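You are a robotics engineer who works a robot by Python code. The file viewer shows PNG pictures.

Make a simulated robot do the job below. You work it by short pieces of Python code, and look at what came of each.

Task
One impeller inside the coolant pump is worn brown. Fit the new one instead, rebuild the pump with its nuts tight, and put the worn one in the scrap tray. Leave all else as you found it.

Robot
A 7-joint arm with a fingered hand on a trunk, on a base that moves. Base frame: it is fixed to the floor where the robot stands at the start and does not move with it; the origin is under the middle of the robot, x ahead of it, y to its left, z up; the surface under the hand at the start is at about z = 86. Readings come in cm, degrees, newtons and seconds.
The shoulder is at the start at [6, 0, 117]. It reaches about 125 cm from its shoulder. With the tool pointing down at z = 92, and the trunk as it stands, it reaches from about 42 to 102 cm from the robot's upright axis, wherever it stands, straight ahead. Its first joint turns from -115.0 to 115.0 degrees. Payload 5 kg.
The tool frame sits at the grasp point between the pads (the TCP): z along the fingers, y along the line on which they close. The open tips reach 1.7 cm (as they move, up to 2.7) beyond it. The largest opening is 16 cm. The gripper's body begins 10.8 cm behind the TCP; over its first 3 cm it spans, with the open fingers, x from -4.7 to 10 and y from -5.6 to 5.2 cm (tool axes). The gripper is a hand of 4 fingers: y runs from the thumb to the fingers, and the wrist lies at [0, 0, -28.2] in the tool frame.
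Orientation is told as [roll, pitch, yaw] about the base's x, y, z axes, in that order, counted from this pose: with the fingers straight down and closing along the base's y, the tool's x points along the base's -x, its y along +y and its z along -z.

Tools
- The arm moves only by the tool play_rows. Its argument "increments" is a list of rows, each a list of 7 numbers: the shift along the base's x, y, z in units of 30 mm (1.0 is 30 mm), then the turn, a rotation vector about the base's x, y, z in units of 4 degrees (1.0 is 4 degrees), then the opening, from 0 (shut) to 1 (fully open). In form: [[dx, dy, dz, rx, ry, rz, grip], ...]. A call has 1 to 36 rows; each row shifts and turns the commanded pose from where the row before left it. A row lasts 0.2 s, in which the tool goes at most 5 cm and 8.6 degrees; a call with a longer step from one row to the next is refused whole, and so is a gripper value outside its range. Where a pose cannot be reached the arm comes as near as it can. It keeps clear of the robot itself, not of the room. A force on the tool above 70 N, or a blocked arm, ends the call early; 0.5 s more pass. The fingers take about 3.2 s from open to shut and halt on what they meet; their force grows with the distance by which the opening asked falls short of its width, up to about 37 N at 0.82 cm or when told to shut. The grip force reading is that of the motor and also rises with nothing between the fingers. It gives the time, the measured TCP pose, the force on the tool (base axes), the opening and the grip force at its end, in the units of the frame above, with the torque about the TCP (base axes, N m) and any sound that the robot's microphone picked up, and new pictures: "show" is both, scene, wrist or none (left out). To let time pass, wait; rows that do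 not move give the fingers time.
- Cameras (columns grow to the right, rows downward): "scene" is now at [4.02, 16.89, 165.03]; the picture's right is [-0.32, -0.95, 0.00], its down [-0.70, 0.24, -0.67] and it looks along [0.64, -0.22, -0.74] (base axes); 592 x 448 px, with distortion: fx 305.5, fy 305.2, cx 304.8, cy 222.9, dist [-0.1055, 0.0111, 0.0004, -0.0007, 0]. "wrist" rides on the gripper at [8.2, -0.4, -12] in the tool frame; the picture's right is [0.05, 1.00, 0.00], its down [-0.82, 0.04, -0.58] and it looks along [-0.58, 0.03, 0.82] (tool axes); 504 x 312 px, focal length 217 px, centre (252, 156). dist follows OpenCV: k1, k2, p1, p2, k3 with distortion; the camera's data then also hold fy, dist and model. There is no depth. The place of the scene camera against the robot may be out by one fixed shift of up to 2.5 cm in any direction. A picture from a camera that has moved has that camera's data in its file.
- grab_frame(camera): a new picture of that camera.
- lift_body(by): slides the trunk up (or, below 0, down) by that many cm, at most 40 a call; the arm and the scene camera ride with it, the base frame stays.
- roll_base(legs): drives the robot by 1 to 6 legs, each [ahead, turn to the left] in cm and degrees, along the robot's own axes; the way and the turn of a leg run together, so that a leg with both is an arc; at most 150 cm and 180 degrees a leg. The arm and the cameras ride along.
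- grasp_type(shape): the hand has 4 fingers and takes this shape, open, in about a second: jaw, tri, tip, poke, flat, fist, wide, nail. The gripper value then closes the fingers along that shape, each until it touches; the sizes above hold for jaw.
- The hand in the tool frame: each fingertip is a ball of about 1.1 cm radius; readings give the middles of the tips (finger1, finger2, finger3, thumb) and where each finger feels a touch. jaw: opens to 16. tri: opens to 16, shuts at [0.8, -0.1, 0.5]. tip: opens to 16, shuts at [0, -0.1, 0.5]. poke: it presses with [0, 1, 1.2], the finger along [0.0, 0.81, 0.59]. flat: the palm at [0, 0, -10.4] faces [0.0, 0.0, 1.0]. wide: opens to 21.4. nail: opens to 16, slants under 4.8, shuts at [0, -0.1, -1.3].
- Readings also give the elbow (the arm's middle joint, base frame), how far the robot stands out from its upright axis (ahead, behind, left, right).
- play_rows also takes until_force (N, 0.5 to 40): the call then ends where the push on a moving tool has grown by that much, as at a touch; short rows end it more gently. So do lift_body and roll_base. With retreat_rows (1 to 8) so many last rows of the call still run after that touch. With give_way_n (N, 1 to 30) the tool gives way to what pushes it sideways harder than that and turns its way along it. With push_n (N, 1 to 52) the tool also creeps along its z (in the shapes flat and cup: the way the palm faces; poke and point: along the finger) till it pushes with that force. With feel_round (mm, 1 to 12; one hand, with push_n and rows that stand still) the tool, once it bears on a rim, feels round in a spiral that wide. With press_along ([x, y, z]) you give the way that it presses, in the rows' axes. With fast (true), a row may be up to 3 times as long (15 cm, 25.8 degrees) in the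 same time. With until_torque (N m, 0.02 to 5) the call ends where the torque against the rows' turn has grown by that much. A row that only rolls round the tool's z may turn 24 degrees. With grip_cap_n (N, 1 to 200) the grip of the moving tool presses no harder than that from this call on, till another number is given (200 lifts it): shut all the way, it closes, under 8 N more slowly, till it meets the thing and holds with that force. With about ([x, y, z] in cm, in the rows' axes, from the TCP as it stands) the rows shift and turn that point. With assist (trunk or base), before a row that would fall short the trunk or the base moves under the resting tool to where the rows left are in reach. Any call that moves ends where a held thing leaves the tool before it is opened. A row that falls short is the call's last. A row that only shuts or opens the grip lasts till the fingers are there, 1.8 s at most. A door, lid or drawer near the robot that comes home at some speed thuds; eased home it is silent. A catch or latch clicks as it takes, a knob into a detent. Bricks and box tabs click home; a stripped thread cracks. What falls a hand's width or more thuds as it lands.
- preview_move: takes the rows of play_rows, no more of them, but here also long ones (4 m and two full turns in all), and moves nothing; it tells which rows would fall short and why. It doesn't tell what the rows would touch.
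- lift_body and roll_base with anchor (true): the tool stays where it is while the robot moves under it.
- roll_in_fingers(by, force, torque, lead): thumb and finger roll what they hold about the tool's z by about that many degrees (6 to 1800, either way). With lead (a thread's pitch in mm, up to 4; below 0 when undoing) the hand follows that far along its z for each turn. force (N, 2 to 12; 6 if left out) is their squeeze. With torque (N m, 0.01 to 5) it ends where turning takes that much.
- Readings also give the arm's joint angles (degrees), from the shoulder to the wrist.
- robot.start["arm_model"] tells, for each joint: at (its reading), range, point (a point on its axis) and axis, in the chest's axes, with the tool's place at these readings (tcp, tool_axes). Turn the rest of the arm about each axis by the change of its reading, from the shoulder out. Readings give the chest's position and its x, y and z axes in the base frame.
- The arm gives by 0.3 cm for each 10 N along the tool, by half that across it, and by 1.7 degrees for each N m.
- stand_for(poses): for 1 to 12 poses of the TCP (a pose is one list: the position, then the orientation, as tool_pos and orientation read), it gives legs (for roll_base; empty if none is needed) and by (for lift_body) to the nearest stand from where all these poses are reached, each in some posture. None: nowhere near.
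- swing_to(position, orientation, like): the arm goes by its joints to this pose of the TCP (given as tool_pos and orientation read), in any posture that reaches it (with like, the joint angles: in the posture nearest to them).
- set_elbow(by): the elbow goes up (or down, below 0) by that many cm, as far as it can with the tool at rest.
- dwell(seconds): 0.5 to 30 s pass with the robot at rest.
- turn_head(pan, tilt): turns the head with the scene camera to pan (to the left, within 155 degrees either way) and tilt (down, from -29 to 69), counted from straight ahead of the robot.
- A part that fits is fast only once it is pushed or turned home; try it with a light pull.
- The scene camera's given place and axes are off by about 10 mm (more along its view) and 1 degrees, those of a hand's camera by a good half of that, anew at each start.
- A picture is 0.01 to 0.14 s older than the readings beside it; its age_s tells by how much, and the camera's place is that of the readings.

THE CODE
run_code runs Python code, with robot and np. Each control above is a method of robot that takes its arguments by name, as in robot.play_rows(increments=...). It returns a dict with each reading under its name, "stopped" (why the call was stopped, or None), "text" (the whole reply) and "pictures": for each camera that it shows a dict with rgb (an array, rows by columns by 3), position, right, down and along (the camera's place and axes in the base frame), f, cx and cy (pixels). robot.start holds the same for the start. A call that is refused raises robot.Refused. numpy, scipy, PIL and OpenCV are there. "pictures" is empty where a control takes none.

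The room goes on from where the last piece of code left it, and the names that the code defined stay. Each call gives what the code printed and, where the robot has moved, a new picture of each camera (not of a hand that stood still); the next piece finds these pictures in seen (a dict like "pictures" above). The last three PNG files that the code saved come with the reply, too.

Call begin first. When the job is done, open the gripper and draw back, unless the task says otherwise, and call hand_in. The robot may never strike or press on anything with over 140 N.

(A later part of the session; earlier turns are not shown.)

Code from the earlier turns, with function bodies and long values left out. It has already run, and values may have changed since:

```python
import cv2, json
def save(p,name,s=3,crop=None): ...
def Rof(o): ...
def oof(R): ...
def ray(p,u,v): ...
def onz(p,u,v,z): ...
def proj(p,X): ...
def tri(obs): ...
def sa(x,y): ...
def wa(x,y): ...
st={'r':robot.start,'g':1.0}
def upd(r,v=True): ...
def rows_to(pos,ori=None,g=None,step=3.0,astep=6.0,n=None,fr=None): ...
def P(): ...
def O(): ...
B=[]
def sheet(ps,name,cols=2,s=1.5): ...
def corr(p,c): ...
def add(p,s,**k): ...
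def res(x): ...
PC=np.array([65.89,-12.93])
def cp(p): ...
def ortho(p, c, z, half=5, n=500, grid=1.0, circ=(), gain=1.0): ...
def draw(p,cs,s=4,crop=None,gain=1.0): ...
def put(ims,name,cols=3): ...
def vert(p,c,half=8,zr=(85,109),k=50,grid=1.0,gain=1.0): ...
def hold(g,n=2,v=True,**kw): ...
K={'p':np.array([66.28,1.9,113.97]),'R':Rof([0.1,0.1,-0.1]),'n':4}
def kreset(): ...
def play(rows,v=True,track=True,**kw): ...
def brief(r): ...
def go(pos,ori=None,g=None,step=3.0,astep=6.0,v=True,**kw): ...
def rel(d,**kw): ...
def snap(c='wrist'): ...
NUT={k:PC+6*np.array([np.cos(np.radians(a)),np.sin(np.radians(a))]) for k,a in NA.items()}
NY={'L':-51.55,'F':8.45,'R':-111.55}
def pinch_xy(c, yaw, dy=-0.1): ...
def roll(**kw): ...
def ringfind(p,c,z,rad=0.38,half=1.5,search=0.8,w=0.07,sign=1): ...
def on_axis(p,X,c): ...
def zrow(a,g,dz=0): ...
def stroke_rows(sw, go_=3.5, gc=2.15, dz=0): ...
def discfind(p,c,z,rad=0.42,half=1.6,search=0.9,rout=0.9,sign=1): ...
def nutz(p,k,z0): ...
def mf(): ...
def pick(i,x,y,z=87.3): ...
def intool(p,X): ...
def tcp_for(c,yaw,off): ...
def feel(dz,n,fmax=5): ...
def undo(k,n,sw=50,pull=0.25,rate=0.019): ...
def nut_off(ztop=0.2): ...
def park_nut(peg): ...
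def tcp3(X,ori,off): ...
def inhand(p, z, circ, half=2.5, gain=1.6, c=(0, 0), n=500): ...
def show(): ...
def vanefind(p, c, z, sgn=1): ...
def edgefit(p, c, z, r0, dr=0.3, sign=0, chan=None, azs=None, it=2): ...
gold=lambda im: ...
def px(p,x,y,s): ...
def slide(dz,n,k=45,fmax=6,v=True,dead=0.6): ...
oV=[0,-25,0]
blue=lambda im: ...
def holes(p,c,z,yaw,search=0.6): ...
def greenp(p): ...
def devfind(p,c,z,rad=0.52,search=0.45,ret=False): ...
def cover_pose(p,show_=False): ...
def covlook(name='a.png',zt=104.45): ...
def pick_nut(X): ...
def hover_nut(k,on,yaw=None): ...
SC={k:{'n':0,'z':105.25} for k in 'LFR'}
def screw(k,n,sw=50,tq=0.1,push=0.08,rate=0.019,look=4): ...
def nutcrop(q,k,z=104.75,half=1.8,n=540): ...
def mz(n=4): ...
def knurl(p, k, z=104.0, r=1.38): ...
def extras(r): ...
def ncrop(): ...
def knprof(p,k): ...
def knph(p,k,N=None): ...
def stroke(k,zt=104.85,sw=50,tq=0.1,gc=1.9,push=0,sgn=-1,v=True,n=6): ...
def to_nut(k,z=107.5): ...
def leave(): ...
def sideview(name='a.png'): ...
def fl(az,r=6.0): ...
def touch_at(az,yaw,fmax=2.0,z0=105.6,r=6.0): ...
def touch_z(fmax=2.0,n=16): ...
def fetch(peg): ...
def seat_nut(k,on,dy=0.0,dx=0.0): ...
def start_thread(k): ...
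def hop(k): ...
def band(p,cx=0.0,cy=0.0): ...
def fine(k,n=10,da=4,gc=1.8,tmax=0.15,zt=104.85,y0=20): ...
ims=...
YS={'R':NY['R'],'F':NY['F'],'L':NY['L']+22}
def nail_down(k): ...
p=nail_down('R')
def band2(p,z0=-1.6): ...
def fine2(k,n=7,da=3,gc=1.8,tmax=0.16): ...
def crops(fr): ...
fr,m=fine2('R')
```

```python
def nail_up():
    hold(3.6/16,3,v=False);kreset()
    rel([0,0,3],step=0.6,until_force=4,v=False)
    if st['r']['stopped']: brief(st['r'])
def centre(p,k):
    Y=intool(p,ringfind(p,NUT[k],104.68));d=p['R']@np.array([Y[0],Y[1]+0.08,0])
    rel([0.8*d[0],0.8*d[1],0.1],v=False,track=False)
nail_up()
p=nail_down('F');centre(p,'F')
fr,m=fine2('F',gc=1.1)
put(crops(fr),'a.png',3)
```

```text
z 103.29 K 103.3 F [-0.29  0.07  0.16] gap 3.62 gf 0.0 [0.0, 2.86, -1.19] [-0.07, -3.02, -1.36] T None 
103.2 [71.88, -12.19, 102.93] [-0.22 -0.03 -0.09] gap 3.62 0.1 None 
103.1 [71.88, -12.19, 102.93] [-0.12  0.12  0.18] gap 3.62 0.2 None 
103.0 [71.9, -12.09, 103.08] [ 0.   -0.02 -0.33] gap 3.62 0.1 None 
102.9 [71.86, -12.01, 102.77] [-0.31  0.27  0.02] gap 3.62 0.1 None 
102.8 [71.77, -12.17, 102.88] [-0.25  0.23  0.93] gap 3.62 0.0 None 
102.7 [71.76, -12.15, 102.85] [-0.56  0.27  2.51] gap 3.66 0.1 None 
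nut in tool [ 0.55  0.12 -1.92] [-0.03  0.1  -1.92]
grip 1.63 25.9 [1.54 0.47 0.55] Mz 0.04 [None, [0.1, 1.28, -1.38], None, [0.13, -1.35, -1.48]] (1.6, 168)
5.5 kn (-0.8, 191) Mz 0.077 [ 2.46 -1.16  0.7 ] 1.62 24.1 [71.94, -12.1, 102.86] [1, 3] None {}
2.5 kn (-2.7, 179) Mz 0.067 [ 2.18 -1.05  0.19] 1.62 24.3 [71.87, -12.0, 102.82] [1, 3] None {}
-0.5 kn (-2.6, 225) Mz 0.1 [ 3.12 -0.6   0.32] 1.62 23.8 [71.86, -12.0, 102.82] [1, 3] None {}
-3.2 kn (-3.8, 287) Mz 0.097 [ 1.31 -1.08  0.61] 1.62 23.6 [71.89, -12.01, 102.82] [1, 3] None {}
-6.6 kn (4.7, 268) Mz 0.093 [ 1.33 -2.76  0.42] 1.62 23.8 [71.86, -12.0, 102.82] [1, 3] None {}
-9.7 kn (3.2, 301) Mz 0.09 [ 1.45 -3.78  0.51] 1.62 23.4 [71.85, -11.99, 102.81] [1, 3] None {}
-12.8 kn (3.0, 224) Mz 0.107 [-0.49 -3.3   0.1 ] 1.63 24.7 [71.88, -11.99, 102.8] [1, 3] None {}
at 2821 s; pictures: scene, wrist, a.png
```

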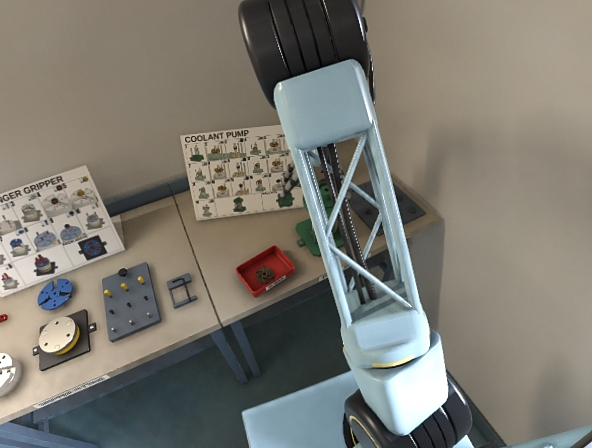

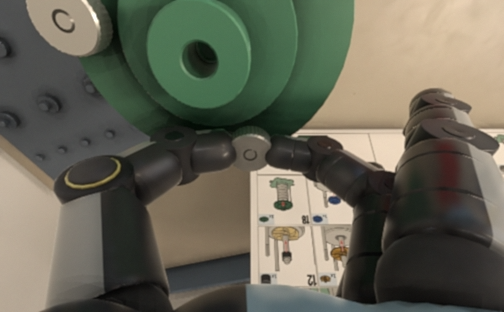

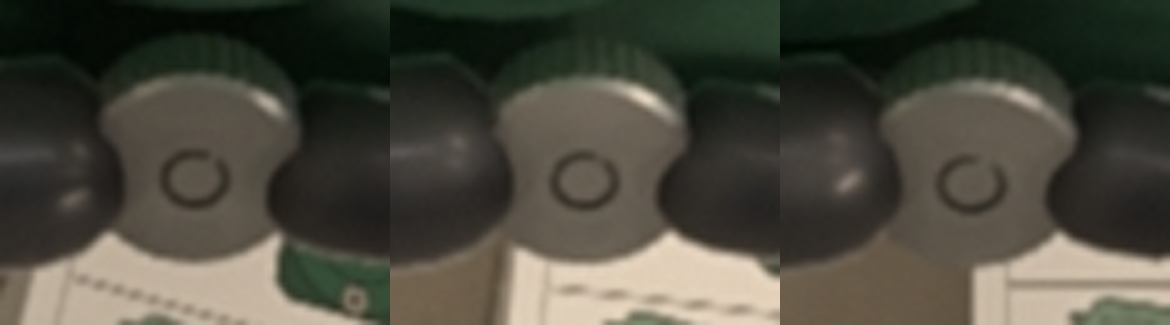

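```python
ims=[]
nail_up()
p=nail_down('L');centre(p,'L')
fr,m=fine2('L',gc=1.1);ims+=crops(fr)
if m<0.13:
    hold(3.4/16,3,v=False);go(K['p'],YS['L'],astep=5,v=False,track=False)
    fr,m=fine2('L',gc=1.1)
nail_up()
p=nail_down('R');centre(p,'R')
fr,m=fine2('R',gc=1.1);ims+=crops(fr)
put(ims,'a.png',3)
```

```text
z 103.26 K 103.3 F [-0.03  0.13  0.36] gap 3.63 gf 0.1 [0.04, 2.82, -1.21] [0.0, -3.06, -1.38] T None 
103.2 [62.08, -8.41, 103.08] [ 0.23 -0.02 -0.28] gap 3.63 0.0 None 
103.1 [62.09, -8.31, 103.1] [ 0.   -0.09 -0.01] gap 3.63 0.1 None 
103.0 [62.03, -8.45, 102.98] [ 0.23 -0.13  0.06] gap 3.63 0.1 None 
102.9 [62.04, -8.43, 102.95] [-0.25  0.04  0.07] gap 3.63 0.1 None 
102.8 [62.14, -8.38, 102.84] [-0.1   0.33  0.84] gap 3.63 0.0 None 
102.7 [62.08, -8.29, 102.78] [0.79 0.59 2.49] gap 3.67 0.1 None 
nut in tool [-0.09  0.08 -1.91] [-0.14  0.06 -1.91]
grip 1.62 24.9 [0.13 0.04 0.39] Mz -0.07 [None, [0.05, 1.32, -1.33], None, [-0.07, -1.39, -1.56]] (4.1, 474)
-32.2 kn (1.9, 379) Mz 0.053 [-0.15  0.26  0.04] 1.63 23.4 [62.27, -8.39, 102.74] [1, 3] None {}
-35.2 kn (1.4, 402) Mz 0.047 [-0.51 -0.58  0.2 ] 1.63 23.4 [62.27, -8.4, 102.75] [1, 3] None {}
-38.4 kn (1.5, 460) Mz 0.053 [-0.53 -0.63  0.32] 1.63 23.2 [62.27, -8.4, 102.75] [1, 3] None {}
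-41.3 kn (1.3, 465) Mz 0.043 [-0.67 -1.26  0.01] 1.63 23.3 [62.27, -8.41, 102.75] [1, 3] None {}
-44.3 kn (1.1, 343) Mz 0.04 [-0.29 -0.38  0.11] 1.63 23.8 [62.27, -8.42, 102.75] [1, 3] None {}
-47.2 kn (1.0, 392) Mz 0.06 [-0.57 -0.69 -0.35] 1.63 23.4 [62.27, -8.43, 102.74] [1, 3] None {}
-50.1 kn (1.0, 321) Mz 0.053 [-0.7  -0.4   0.29] 1.63 23.7 [62.27, -8.43, 102.74] [1, 3] None {}
grip 1.71 34.2 [ 0.02 -0.11  0.25] Mz 0.06 [None, [0.04, 1.26, -1.34], None, [-0.06, -1.49, -1.52]] (3.3, 473)
-32.6 kn (2.7, 548) Mz 0.063 [-0.3  -0.62  0.76] 1.65 25.9 [62.25, -8.37, 102.75] [1, 3] None {}
-35.6 kn (2.5, 433) Mz 0.063 [-0.51 -0.79  0.45] 1.63 24.9 [62.25, -8.37, 102.76] [1, 3] None {}
-38.6 kn (2.2, 497) Mz 0.087 [-0.42 -0.71  0.39] 1.63 23.9 [62.25, -8.38, 102.76] [1, 3] None {}
-41.6 kn (2.7, 438) Mz 0.093 [-0.43 -0.45 -0.12] 1.63 24.0 [62.24, -8.38, 102.77] [1, 3] None {}
-44.5 kn (2.1, 388) Mz 0.07 [-0.36 -0.87 -0.13] 1.63 23.7 [62.25, -8.39, 102.76] [1, 3] None {}
-47.6 kn (1.8, 415) Mz 0.093 [ 0.32 -0.12  0.13] 1.63 24.4 [62.25, -8.4, 102.76] [1, 3] None {}
-50.5 kn (1.9, 250) Mz 0.1 [-0.69 -1.05  0.38] 1.63 24.3 [62.25, -8.4, 102.76] [1, 3] None {}
  z 103.3 K 103.29 F [ 0.2  -0.46  0.05] gap 3.65 gf 0.0 [-0.09, 2.82, -1.17] [-0.01, -3.07, -1.34] T None 
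103.2 [63.65, -18.58, 103.2] [ 0.16 -0.36 -0.41] gap 3.65 0.1 None 
103.1 [63.71, -18.59, 103.03] [-0.06  0.08  0.09] gap 3.65 0.1 None 
103.0 [63.71, -18.59, 103.03] [0.06 0.35 0.14] gap 3.65 0.0 None 
102.9 [63.64, -18.61, 102.88] [ 0.03 -0.36  0.04] gap 3.65 0.0 None 
102.8 [63.74, -18.68, 102.85] [0.05 0.11 0.11] gap 3.65 0.1 None 
102.7 [63.67, -18.51, 102.88] [-0.16 -0.16  1.28] gap 3.64 0.1 None 
nut in tool [ 0.13  0.11 -1.87] [-0.11  0.05 -1.87]
grip 2.15 37.2 [-0.8   0.44 -0.26] Mz 0.06 [None, [-0.09, 1.28, -1.32], None, [0.08, -1.54, -1.57]] (-2.5, 85)
-114.1 kn (-2.4, 120) Mz 0.107 [-0.85  0.19  0.45] 2.13 36.9 [63.7, -18.76, 102.72] [1, 3] None {}
-117.2 kn (-2.2, 103) Mz 0.107 [-1.16  0.38  0.05] 2.13 37.0 [63.69, -18.77, 102.72] [1, 3] None {}
-120.1 kn (-2.7, 117) Mz 0.137 [-1.2   0.12  0.16] 2.13 36.8 [63.69, -18.76, 102.72] [1, 3] None {}
-123.3 kn (-2.8, 107) Mz 0.133 [-3.56  1.07 -0.32] 2.12 36.8 [63.69, -18.77, 102.72] [1, 3] None {}
-125.9 kn (-3.0, 134) Mz 0.127 [-2.17 -0.33  0.  ] 2.11 37.0 [63.68, -18.77, 102.73] [1, 3] None {}
-129.2 kn (-3.2, 148) Mz 0.14 [-0.6   2.48 -0.06] 2.11 37.4 [63.67, -18.78, 102.73] [1, 3] None {}
-132.1 kn (-2.6, 159) Mz 0.107 [-3.05  3.98 -0.03] 2.11 37.4 [63.67, -18.79, 102.73] [1, 3] None {}
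at 2901 s; pictures: scene, wrist, a.png
```

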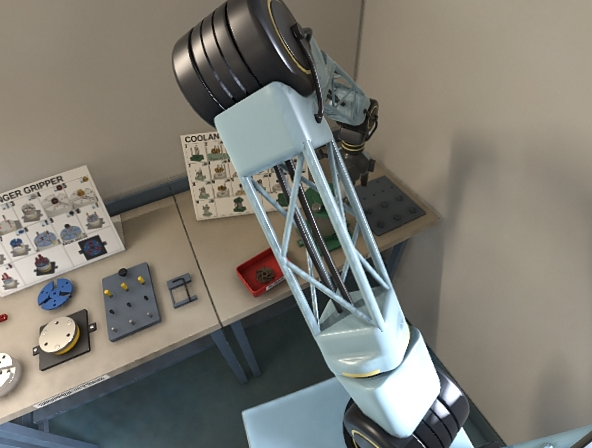

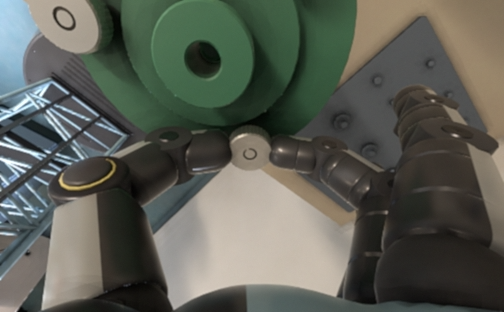

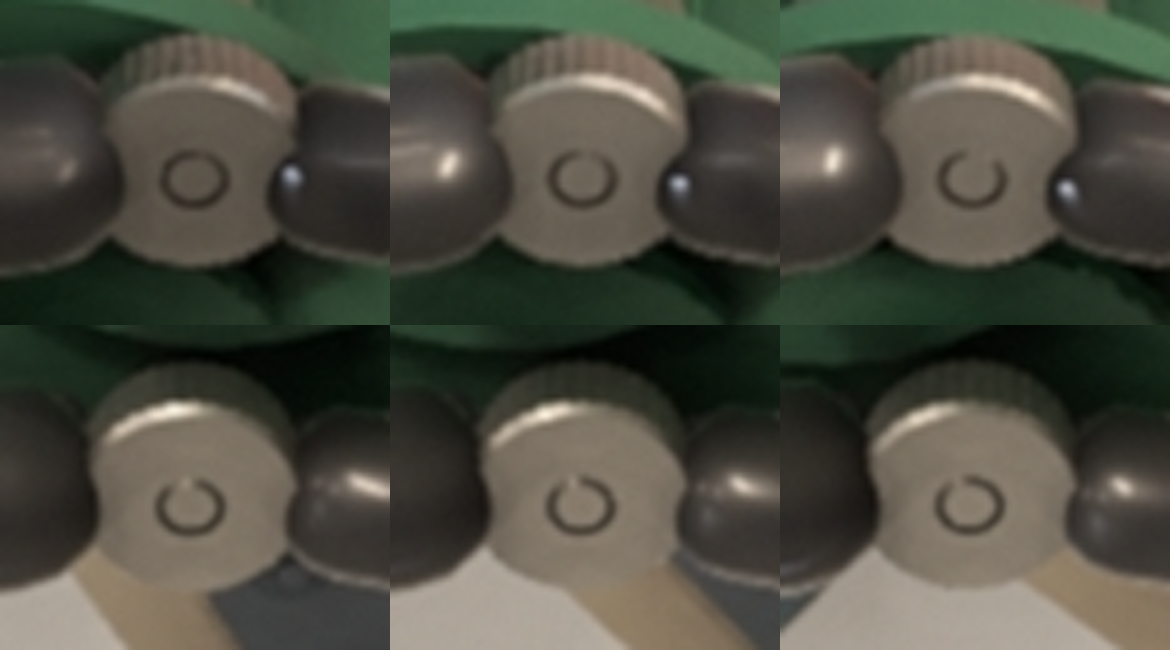

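```python
nail_up();go([*K['p'][:2],112],step=1.5,v=False)
ims=[]
for n in ['b0','b1','b2','b3','b4','b5','b6','b7','b8','b9','b10','b11']:
    q=globals()[n]
    if q['rgb'].shape[1]==504:
        im=np.ascontiguousarray(q['rgb'][::-1,::-1]);cv2.putText(im,n,(5,20),0,0.7,(255,0,0),2);ims.append(im)
put(ims,'a.png',3)
ims=[np.ascontiguousarray(q['rgb'][::-1,::-1]) for q in B if q['rgb'].shape[1]==504];print(len(ims))
if ims: put(ims,'b.png',3)
```

```text
3
at 2908 s; pictures: scene, wrist, a.png, b.png
```

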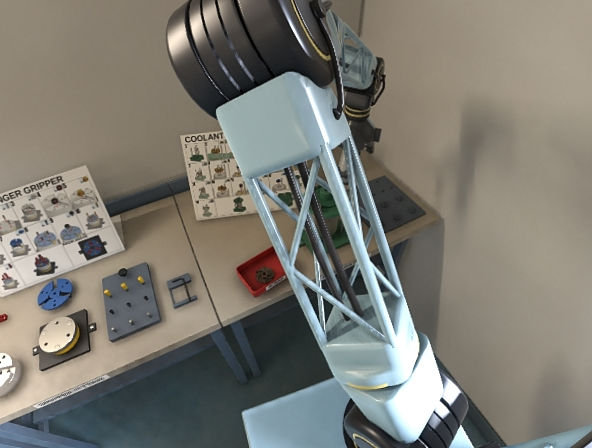

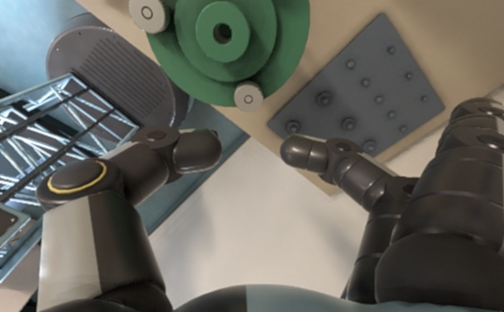

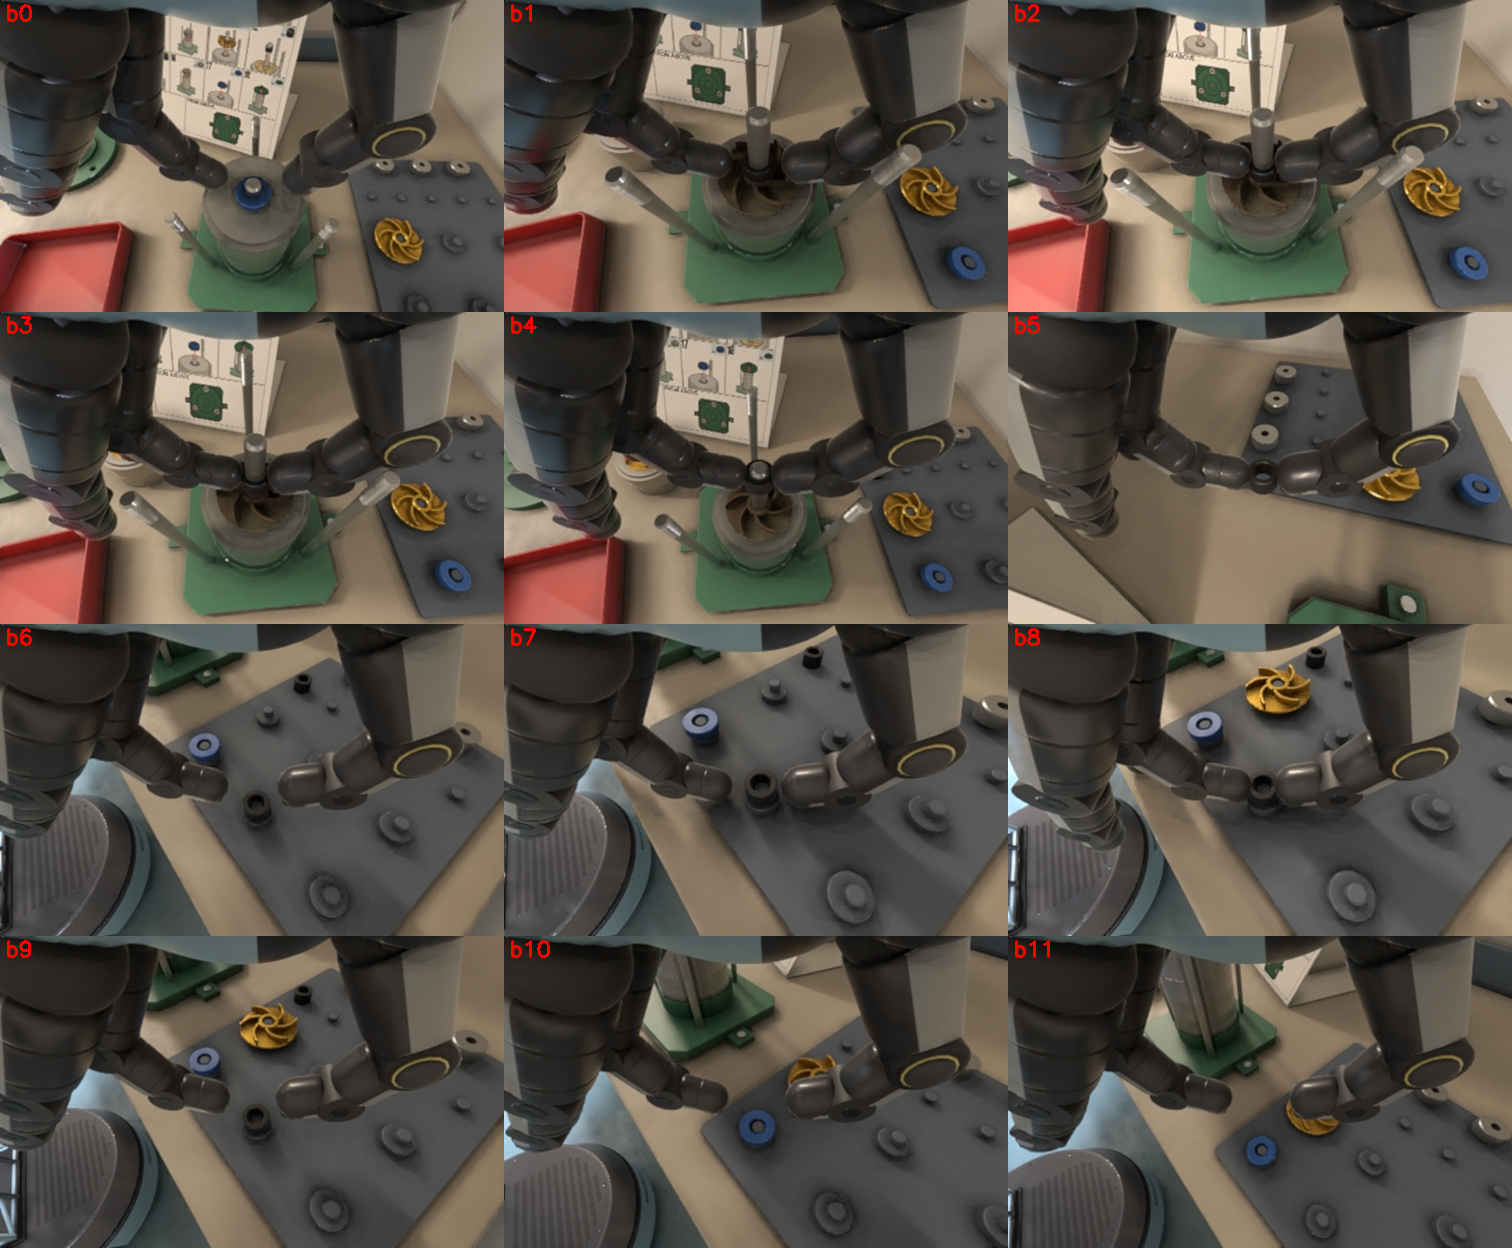

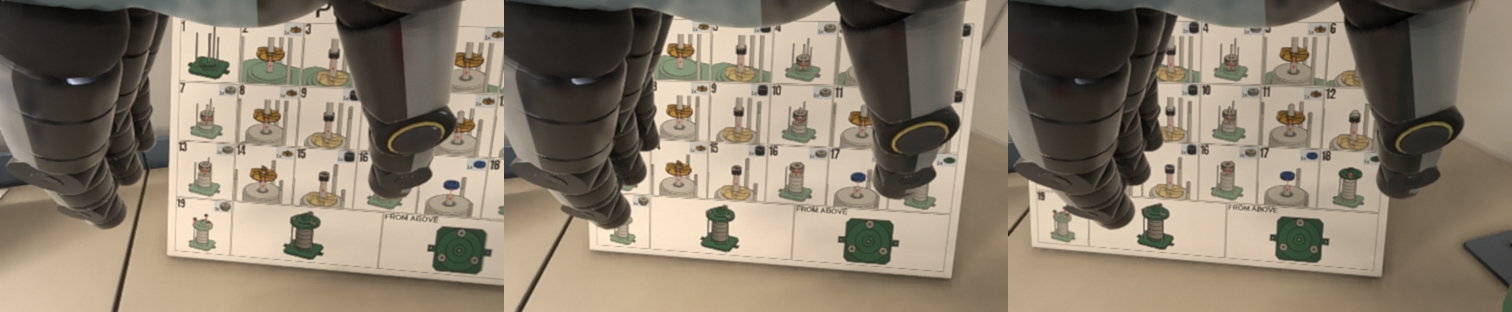

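```python
res={}
for k in 'FL':
    p=nail_down(k);centre(p,k)
    for j in range(3):
        print(k,j);fr,m=fine2(k,gc=0.8,tmax=0.16)
        if m>0.135: break
        hold(3.4/16,3,v=False);go(K['p'],YS[k],astep=5,v=False,track=False)
    res[k]=crops(fr)[-1]
    nail_up()
put(list(res.values()),'a.png',2)
```

```text
z 103.46 K 103.33 F [-0.16 -0.04  0.14] gap 3.61 gf 0.0 [-0.04, 2.85, -1.19] [-0.04, -3.1, -1.42] T None 
103.23 [71.86, -12.05, 103.32] [ 0.16 -0.34 -0.35] gap 3.61 0.1 None 
103.13 [71.86, -12.05, 103.33] [ 0.22 -0.37  0.  ] gap 3.61 0.0 None 
103.03 [71.95, -12.04, 103.11] [-0.18  0.36 -0.34] gap 3.61 0.0 None 
102.93 [71.85, -12.06, 102.99] [-0.2   0.17  0.21] gap 3.61 0.1 None 
102.83 [71.82, -12.12, 102.92] [-0.1   0.26  0.2 ] gap 3.61 0.1 None 
102.73 [72.07, -12.12, 102.64] [-0.16  0.09  1.13] gap 3.63 0.0 None 
102.63 [72.07, -12.11, 102.61] [-0.43  0.37  2.35] gap 3.64 0.1 None 
nut in tool [ 0.75  0.09 -1.97] [ 0.12  0.08 -1.97]
F 0
grip 1.61 36.9 [-0.03 -0.32  0.94] Mz 0.01 [None, [-0.03, 1.24, -1.43], None, [0.0, -1.55, -1.63]] (4.6, 176)
5.6 kn (4.6, 167) Mz 0.097 [-0.1   0.29  0.14] 1.37 27.1 [71.79, -11.94, 102.83] [1, 3] None {}
2.8 kn (3.8, 212) Mz 0.117 [0.66 2.75 0.26] 1.38 26.7 [71.79, -11.94, 102.81] [1, 3] None {}
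-0.2 kn (4.3, 247) Mz 0.13 [ 0.25  0.22 -0.15] 1.38 27.2 [71.81, -11.94, 102.81] [1, 3] None {}
-3.0 kn (4.0, 267) Mz 0.137 [-0.14 -0.75  0.27] 1.38 27.0 [71.81, -11.93, 102.8] [1, 3] None {}
-6.1 kn (3.8, 251) Mz 0.133 [-0.87 -0.08  0.04] 1.38 27.6 [71.82, -11.94, 102.82] [1, 3] None {}
-9.2 kn (3.1, 237) Mz 0.147 [ 2.58 -1.23  0.05] 1.38 27.5 [71.81, -11.92, 102.83] [1, 3] None {}
-12.2 kn (2.6, 245) Mz 0.117 [ 3.26 -0.87 -0.06] 1.38 27.6 [71.81, -11.93, 102.84] [1, 3] None {}
F 1
grip 1.45 31.4 [-1.53 -0.42  0.37] Mz 0.07 [None, [-0.03, 1.2, -1.25], None, [-0.05, -1.52, -1.47]] (4.4, 235)
5.8 kn (1.5, 234) Mz 0.073 [-3.93 -0.95 -0.11] 1.45 28.0 [71.54, -11.94, 102.82] [1, 3] None {}
2.5 kn (0.5, 253) Mz 0.093 [-4.68  0.08 -0.17] 1.43 28.4 [71.51, -11.93, 102.83] [1, 3] None {}
-0.1 kn (-0.8, 241) Mz 0.137 [-7.08  0.15 -0.33] 1.4 27.2 [71.5, -11.91, 102.84] [1, 3] None {}
-3.2 kn (-0.8, 282) Mz 0.163 [-5.12  0.74  0.17] 1.39 25.6 [71.65, -11.88, 102.94] [1, 3] None {}
  z 103.35 K 103.31 F [ 0.04  0.23 -0.06] gap 3.57 gf 0.1 [0.03, 2.76, -1.19] [-0.01, -3.16, -1.5] T None 
103.21 [62.14, -8.36, 103.25] [ 0.11  0.06 -0.46] gap 3.57 0.1 None 
103.11 [62.05, -8.43, 103.13] [ 0.09  0.18 -0.08] gap 3.57 0.1 None 
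103.01 [62.23, -8.46, 103.16] [-0.45  0.26 -0.04] gap 3.57 0.0 None 
102.91 [62.11, -8.38, 103.0] [ 0.3  -0.02  0.19] gap 3.57 0.2 None 
102.81 [62.24, -8.18, 102.78] [-0.18 -0.14 -0.29] gap 3.57 0.1 None 
102.71 [62.11, -8.25, 102.77] [ 0.58 -0.11  1.79] gap 3.61 0.0 None 
nut in tool [-0.11  0.13 -1.91] [-0.11  0.13 -1.91]
L 0
grip 1.6 26.0 [ 0.07 -0.96  1.63] Mz 0.06 [None, [0.08, 1.2, -1.41], None, [0.02, -1.63, -1.5]] (2.5, 624)
-32.4 kn (2.0, 533) Mz 0.14 [2.71 0.01 0.1 ] 1.46 30.4 [62.37, -8.14, 102.73] [1, 3] None {}
-35.2 kn (2.0, 510) Mz 0.133 [ 1.37  2.05 -0.15] 1.42 28.8 [62.3, -8.24, 102.86] [1, 3] None {}
-38.2 kn (1.3, 445) Mz 0.187 [3.19 0.64 0.2 ] 1.42 28.7 [62.29, -8.25, 102.84] [1, 3] None {}
at 2980 s; pictures: scene, wrist, a.png
```

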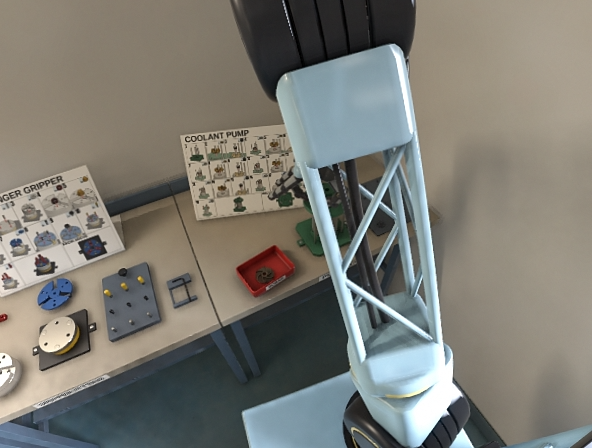

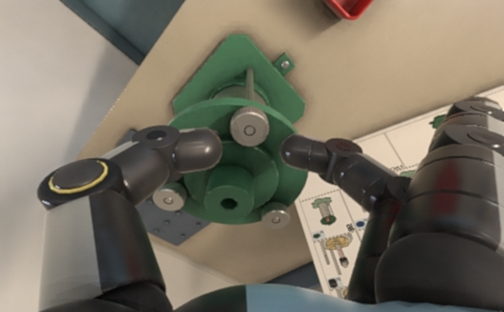

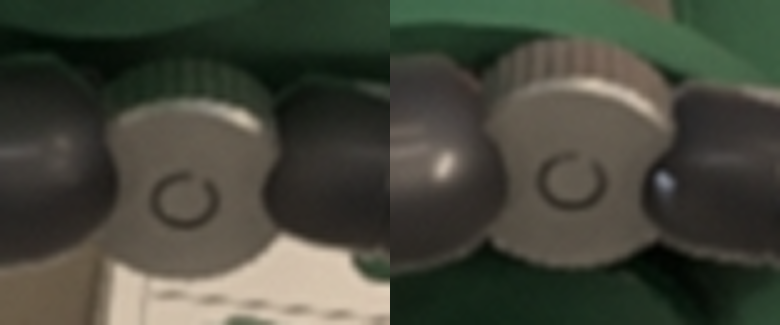

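```python
p=nail_down('R');centre(p,'R')
fr,m=fine2('R',gc=1.0,tmax=0.155,n=6)
nail_up()
go([*K['p'][:2],113],step=1.5,v=False)
upd(robot.grasp_type(shape='jaw'),False);st['g']=1
go([60,-13,116],[0,0,-40],step=2,astep=5,v=False)
go([56,-12.9,114],oV,step=2,astep=4,v=False)
go([53,-12.9,102],oV,step=1.5,until_force=5)
p=snap();put([vert(p,PC,9,(86,108),k=45,gain=1.4)],'a.png',1)
```

```text
z 103.13 K 103.27 F [-0.04  0.2  -0.19] gap 3.62 gf 0.1 [-0.04, 2.93, -1.21] [-0.04, -3.11, -1.36] T None 
103.17 [63.62, -18.59, 103.13] [ 0.05 -0.1  -0.08] gap 3.62 0.1 None 
103.07 [63.78, -18.62, 103.0] [ 0.08  0.05 -0.1 ] gap 3.62 0.0 None 
102.97 [63.77, -18.64, 102.87] [-0.11 -0.15  0.15] gap 3.62 0.1 None 
102.87 [63.84, -18.58, 102.77] [-0.08 -0.29  1.32] gap 3.59 0.2 [None, [0.04, 2.19, -0.09], None, None] 
nut in tool [ 0.13  0.02 -1.88] [-0.08 -0.02 -1.88]
grip 1.85 37.3 [-1.46 -0.75  0.07] Mz -0.03 [None, [0.06, 1.3, -1.31], None, [0.1, -1.53, -1.39]] (-1.6, 81)
-114.5 kn (-4.8, 120) Mz 0.023 [-2.4  -2.38  0.25] 1.85 36.9 [63.83, -18.68, 102.76] [1, 3] None {}
-117.6 kn (2.5, 100) Mz 0.073 [-2.43 -3.32 -0.07] 1.85 36.9 [63.68, -18.56, 102.85] [1, 3] None {}
-120.5 kn (0.3, 92) Mz 0.13 [-1.49  0.36  0.3 ] 1.82 36.5 [63.7, -18.54, 102.88] [1, 3] None {}
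-123.2 kn (-1.7, 90) Mz 0.14 [-1.8   0.06 -0.15] 1.77 36.2 [63.7, -18.55, 102.89] [1, 3] None {}
-126.2 kn (-3.0, 122) Mz 0.157 [-1.01  0.17  0.23] 1.76 36.0 [63.68, -18.55, 102.88] [1, 3] None {}
pos [53.11, -13.05, 102.15] K [ 53.02 -12.92 102.03] ori [0.0, -25.2, 0.1] F [1.8, 0.3, 0.1] M [0.0, 0.0, 0.01] gap 15.97 gf 0.0 stop None t 3023.6
at 3024 s; pictures: scene, wrist, a.png
```

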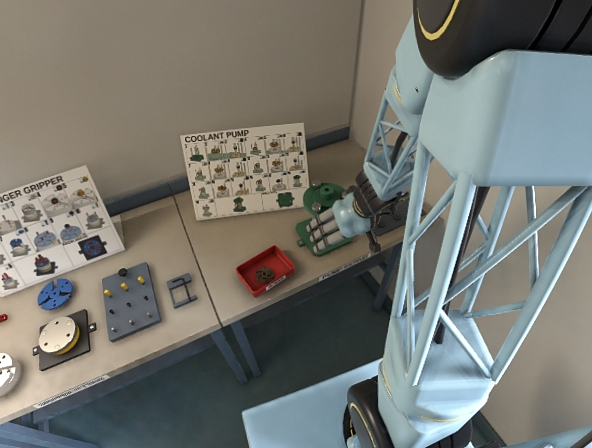

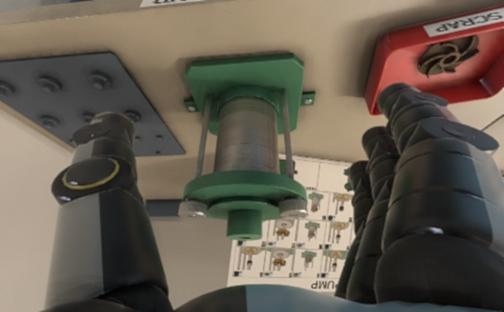

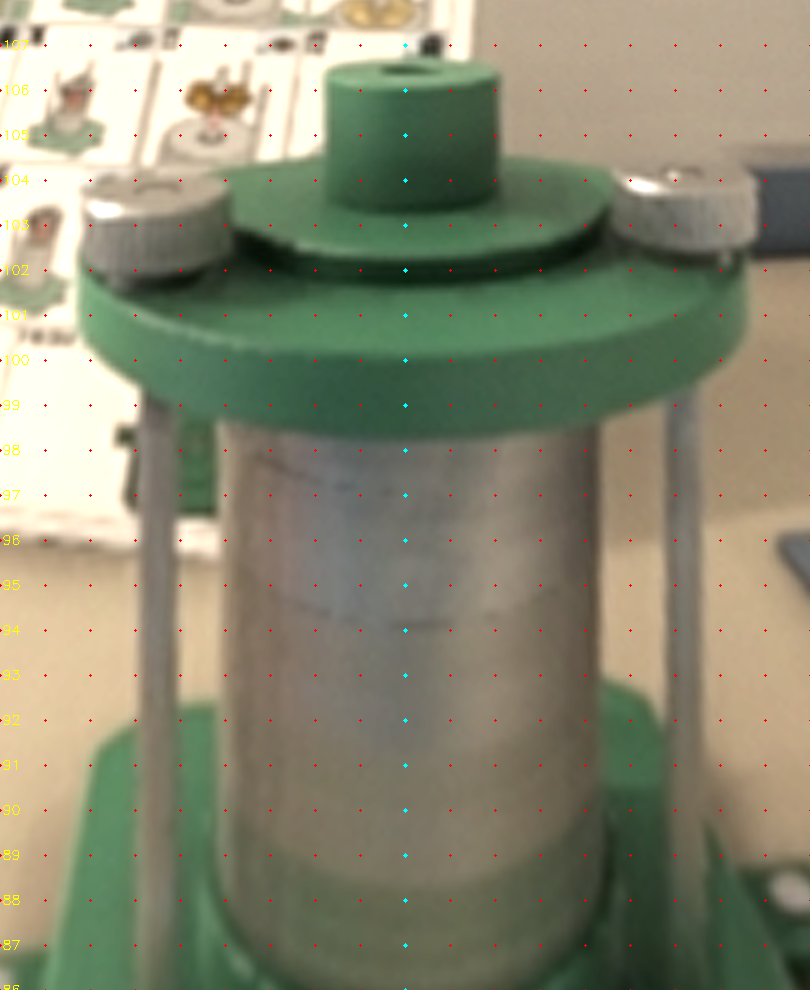

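```python
go([55,-12.9,116],oV,step=2,v=False)
tp0=robot.start['tool_pos'];to0=robot.start['orientation'];print(tp0,to0)
go([62,-12.9,122],[0,5,0],step=2,astep=4,v=False)
pw=snap()
tgt=[52,-30,120]
print(robot.preview_move(increments=rows_to(tgt,[0,0,0],None,3,6,fr=(K['p'],oof(K['R'])))) ['text'][:200])
go(tgt,[0,0,0],step=2,astep=4,until_force=6)
print(st['r']['elbow'])
s_end=snap('scene');s0=robot.start['pictures']['scene']
cr=lambda q:cv2.resize(q['rgb'][110:330,150:450],None,fx=3,fy=3,interpolation=cv2.INTER_CUBIC)
put([cr(s0),cr(s_end)],'a.png',2)
put([cv2.resize(np.ascontiguousarray(pw['rgb'][::-1,::-1]),None,fx=3,fy=3,interpolation=cv2.INTER_CUBIC)],'b.png',1)
```

```text
[63.68, -12.83, 115.67] [0.0, -0.1, 0.1]
every row is in reach
fingertips at the last pose, as now bent (base frame): [[49.0, -20.9, 119.4], [52.0, -20.9, 119.4], [55.0, -20.9, 119.4], [52.0, -39.3, 119.6]]
pos [52.13, -30.03, 120.01] K [ 52.02 -30.   120.  ] ori [0.0, -0.1, 0.2] F [0.1, 0.1, -0.8] M [0.02, 0.0, 0.02] gap 15.97 gf 0.0 stop None t 3036.5
[18.12, -3.73, 165.47]
at 3037 s; pictures: scene, wrist, a.png, b.png
```

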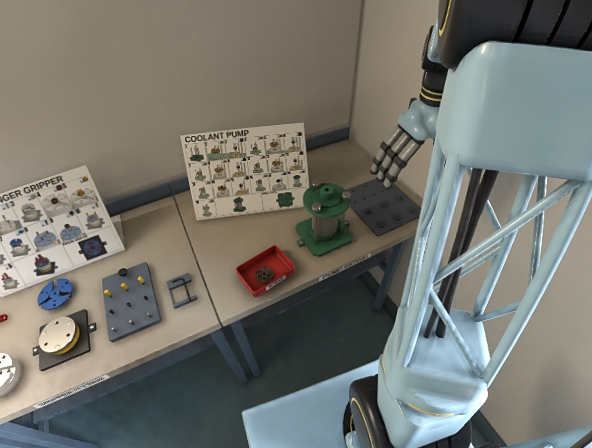

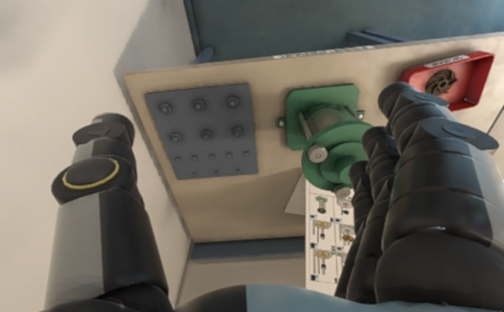

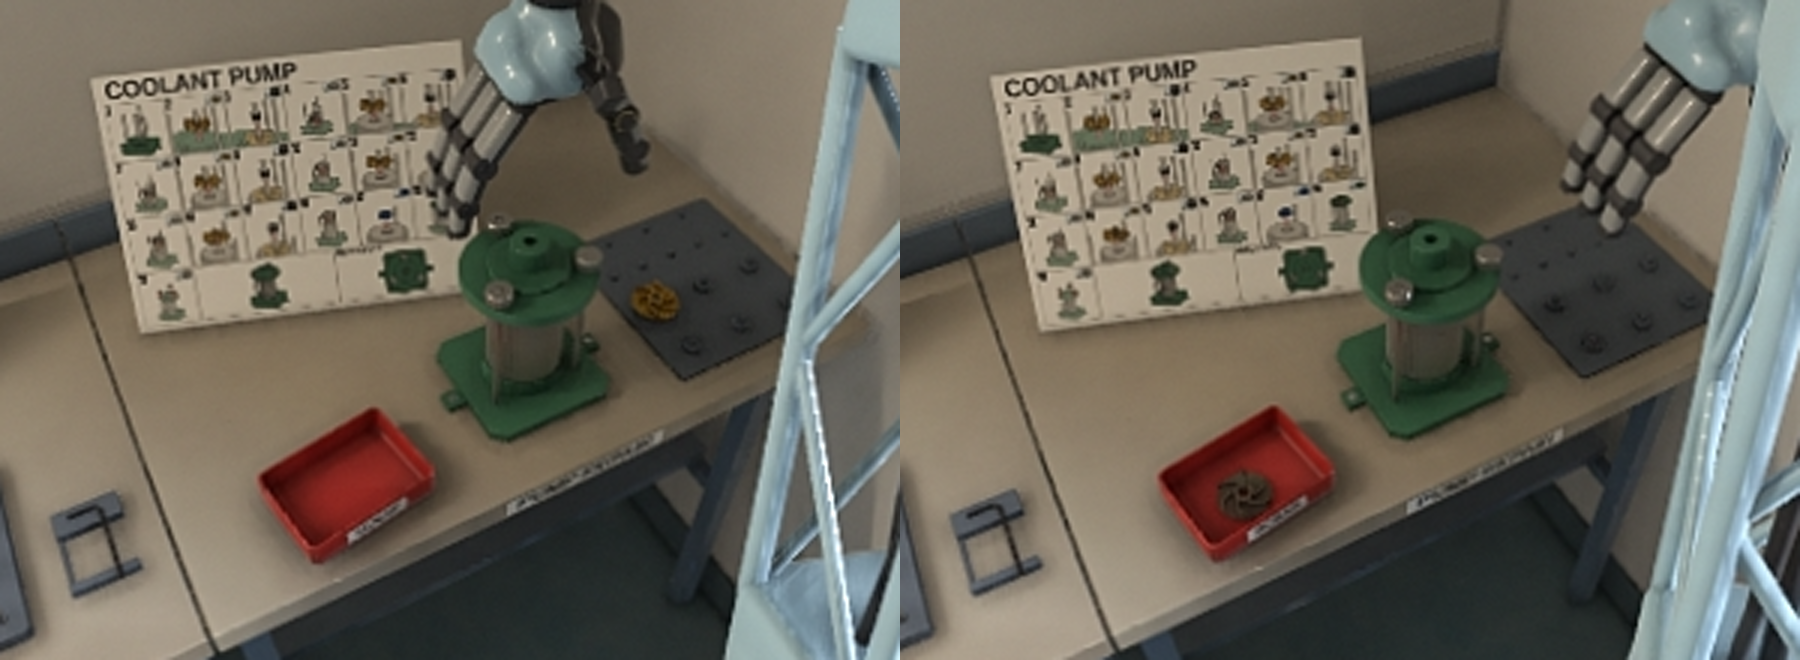

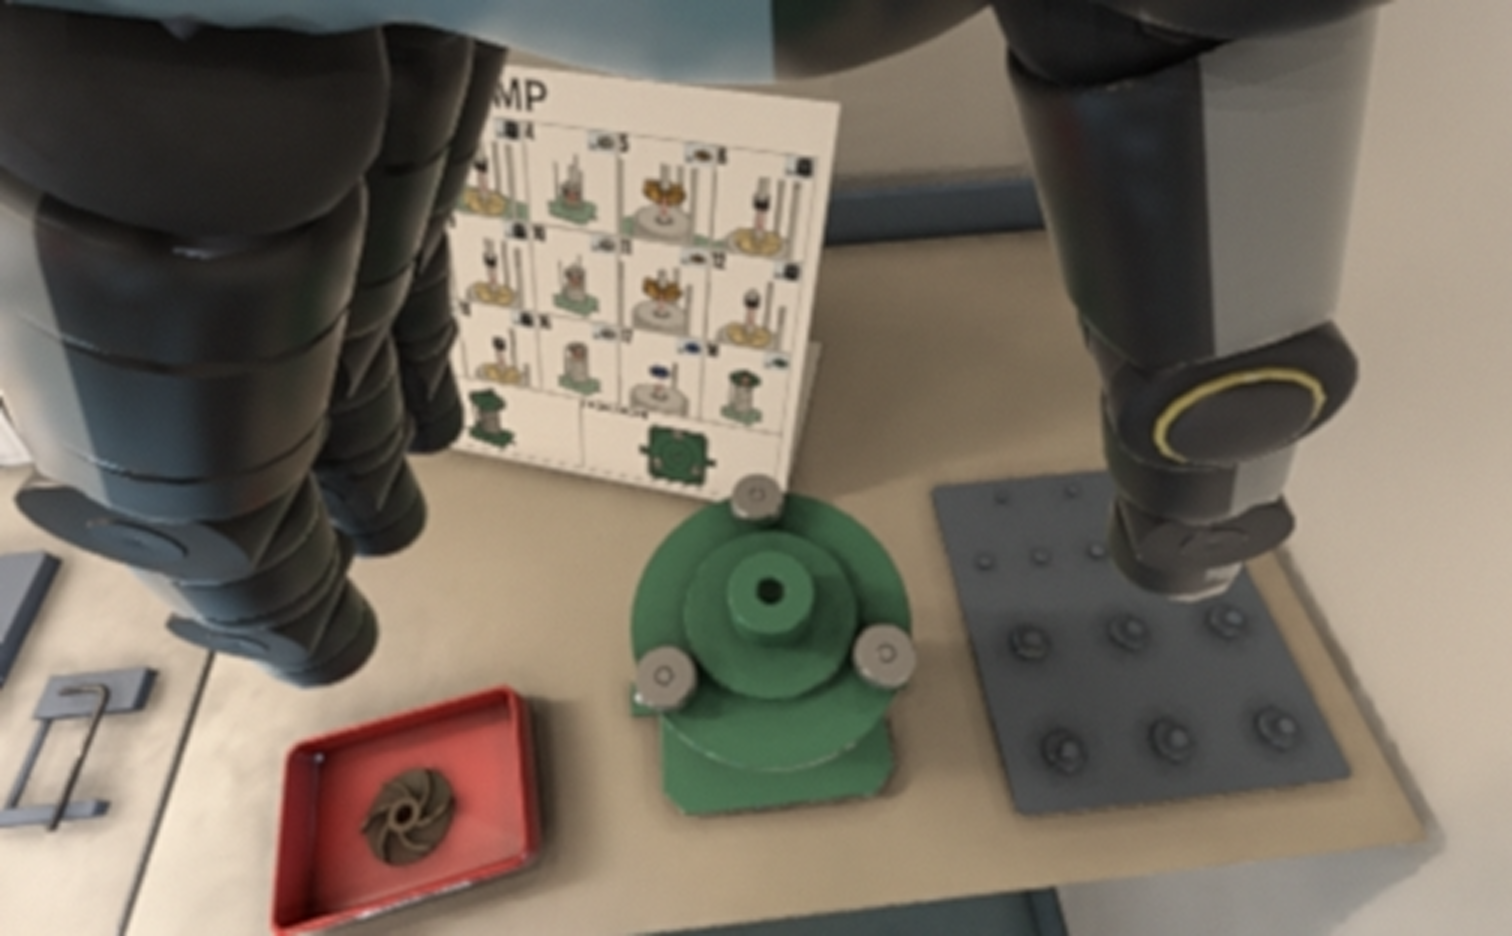

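Request:
hand_in()

```text
Handed in.
```

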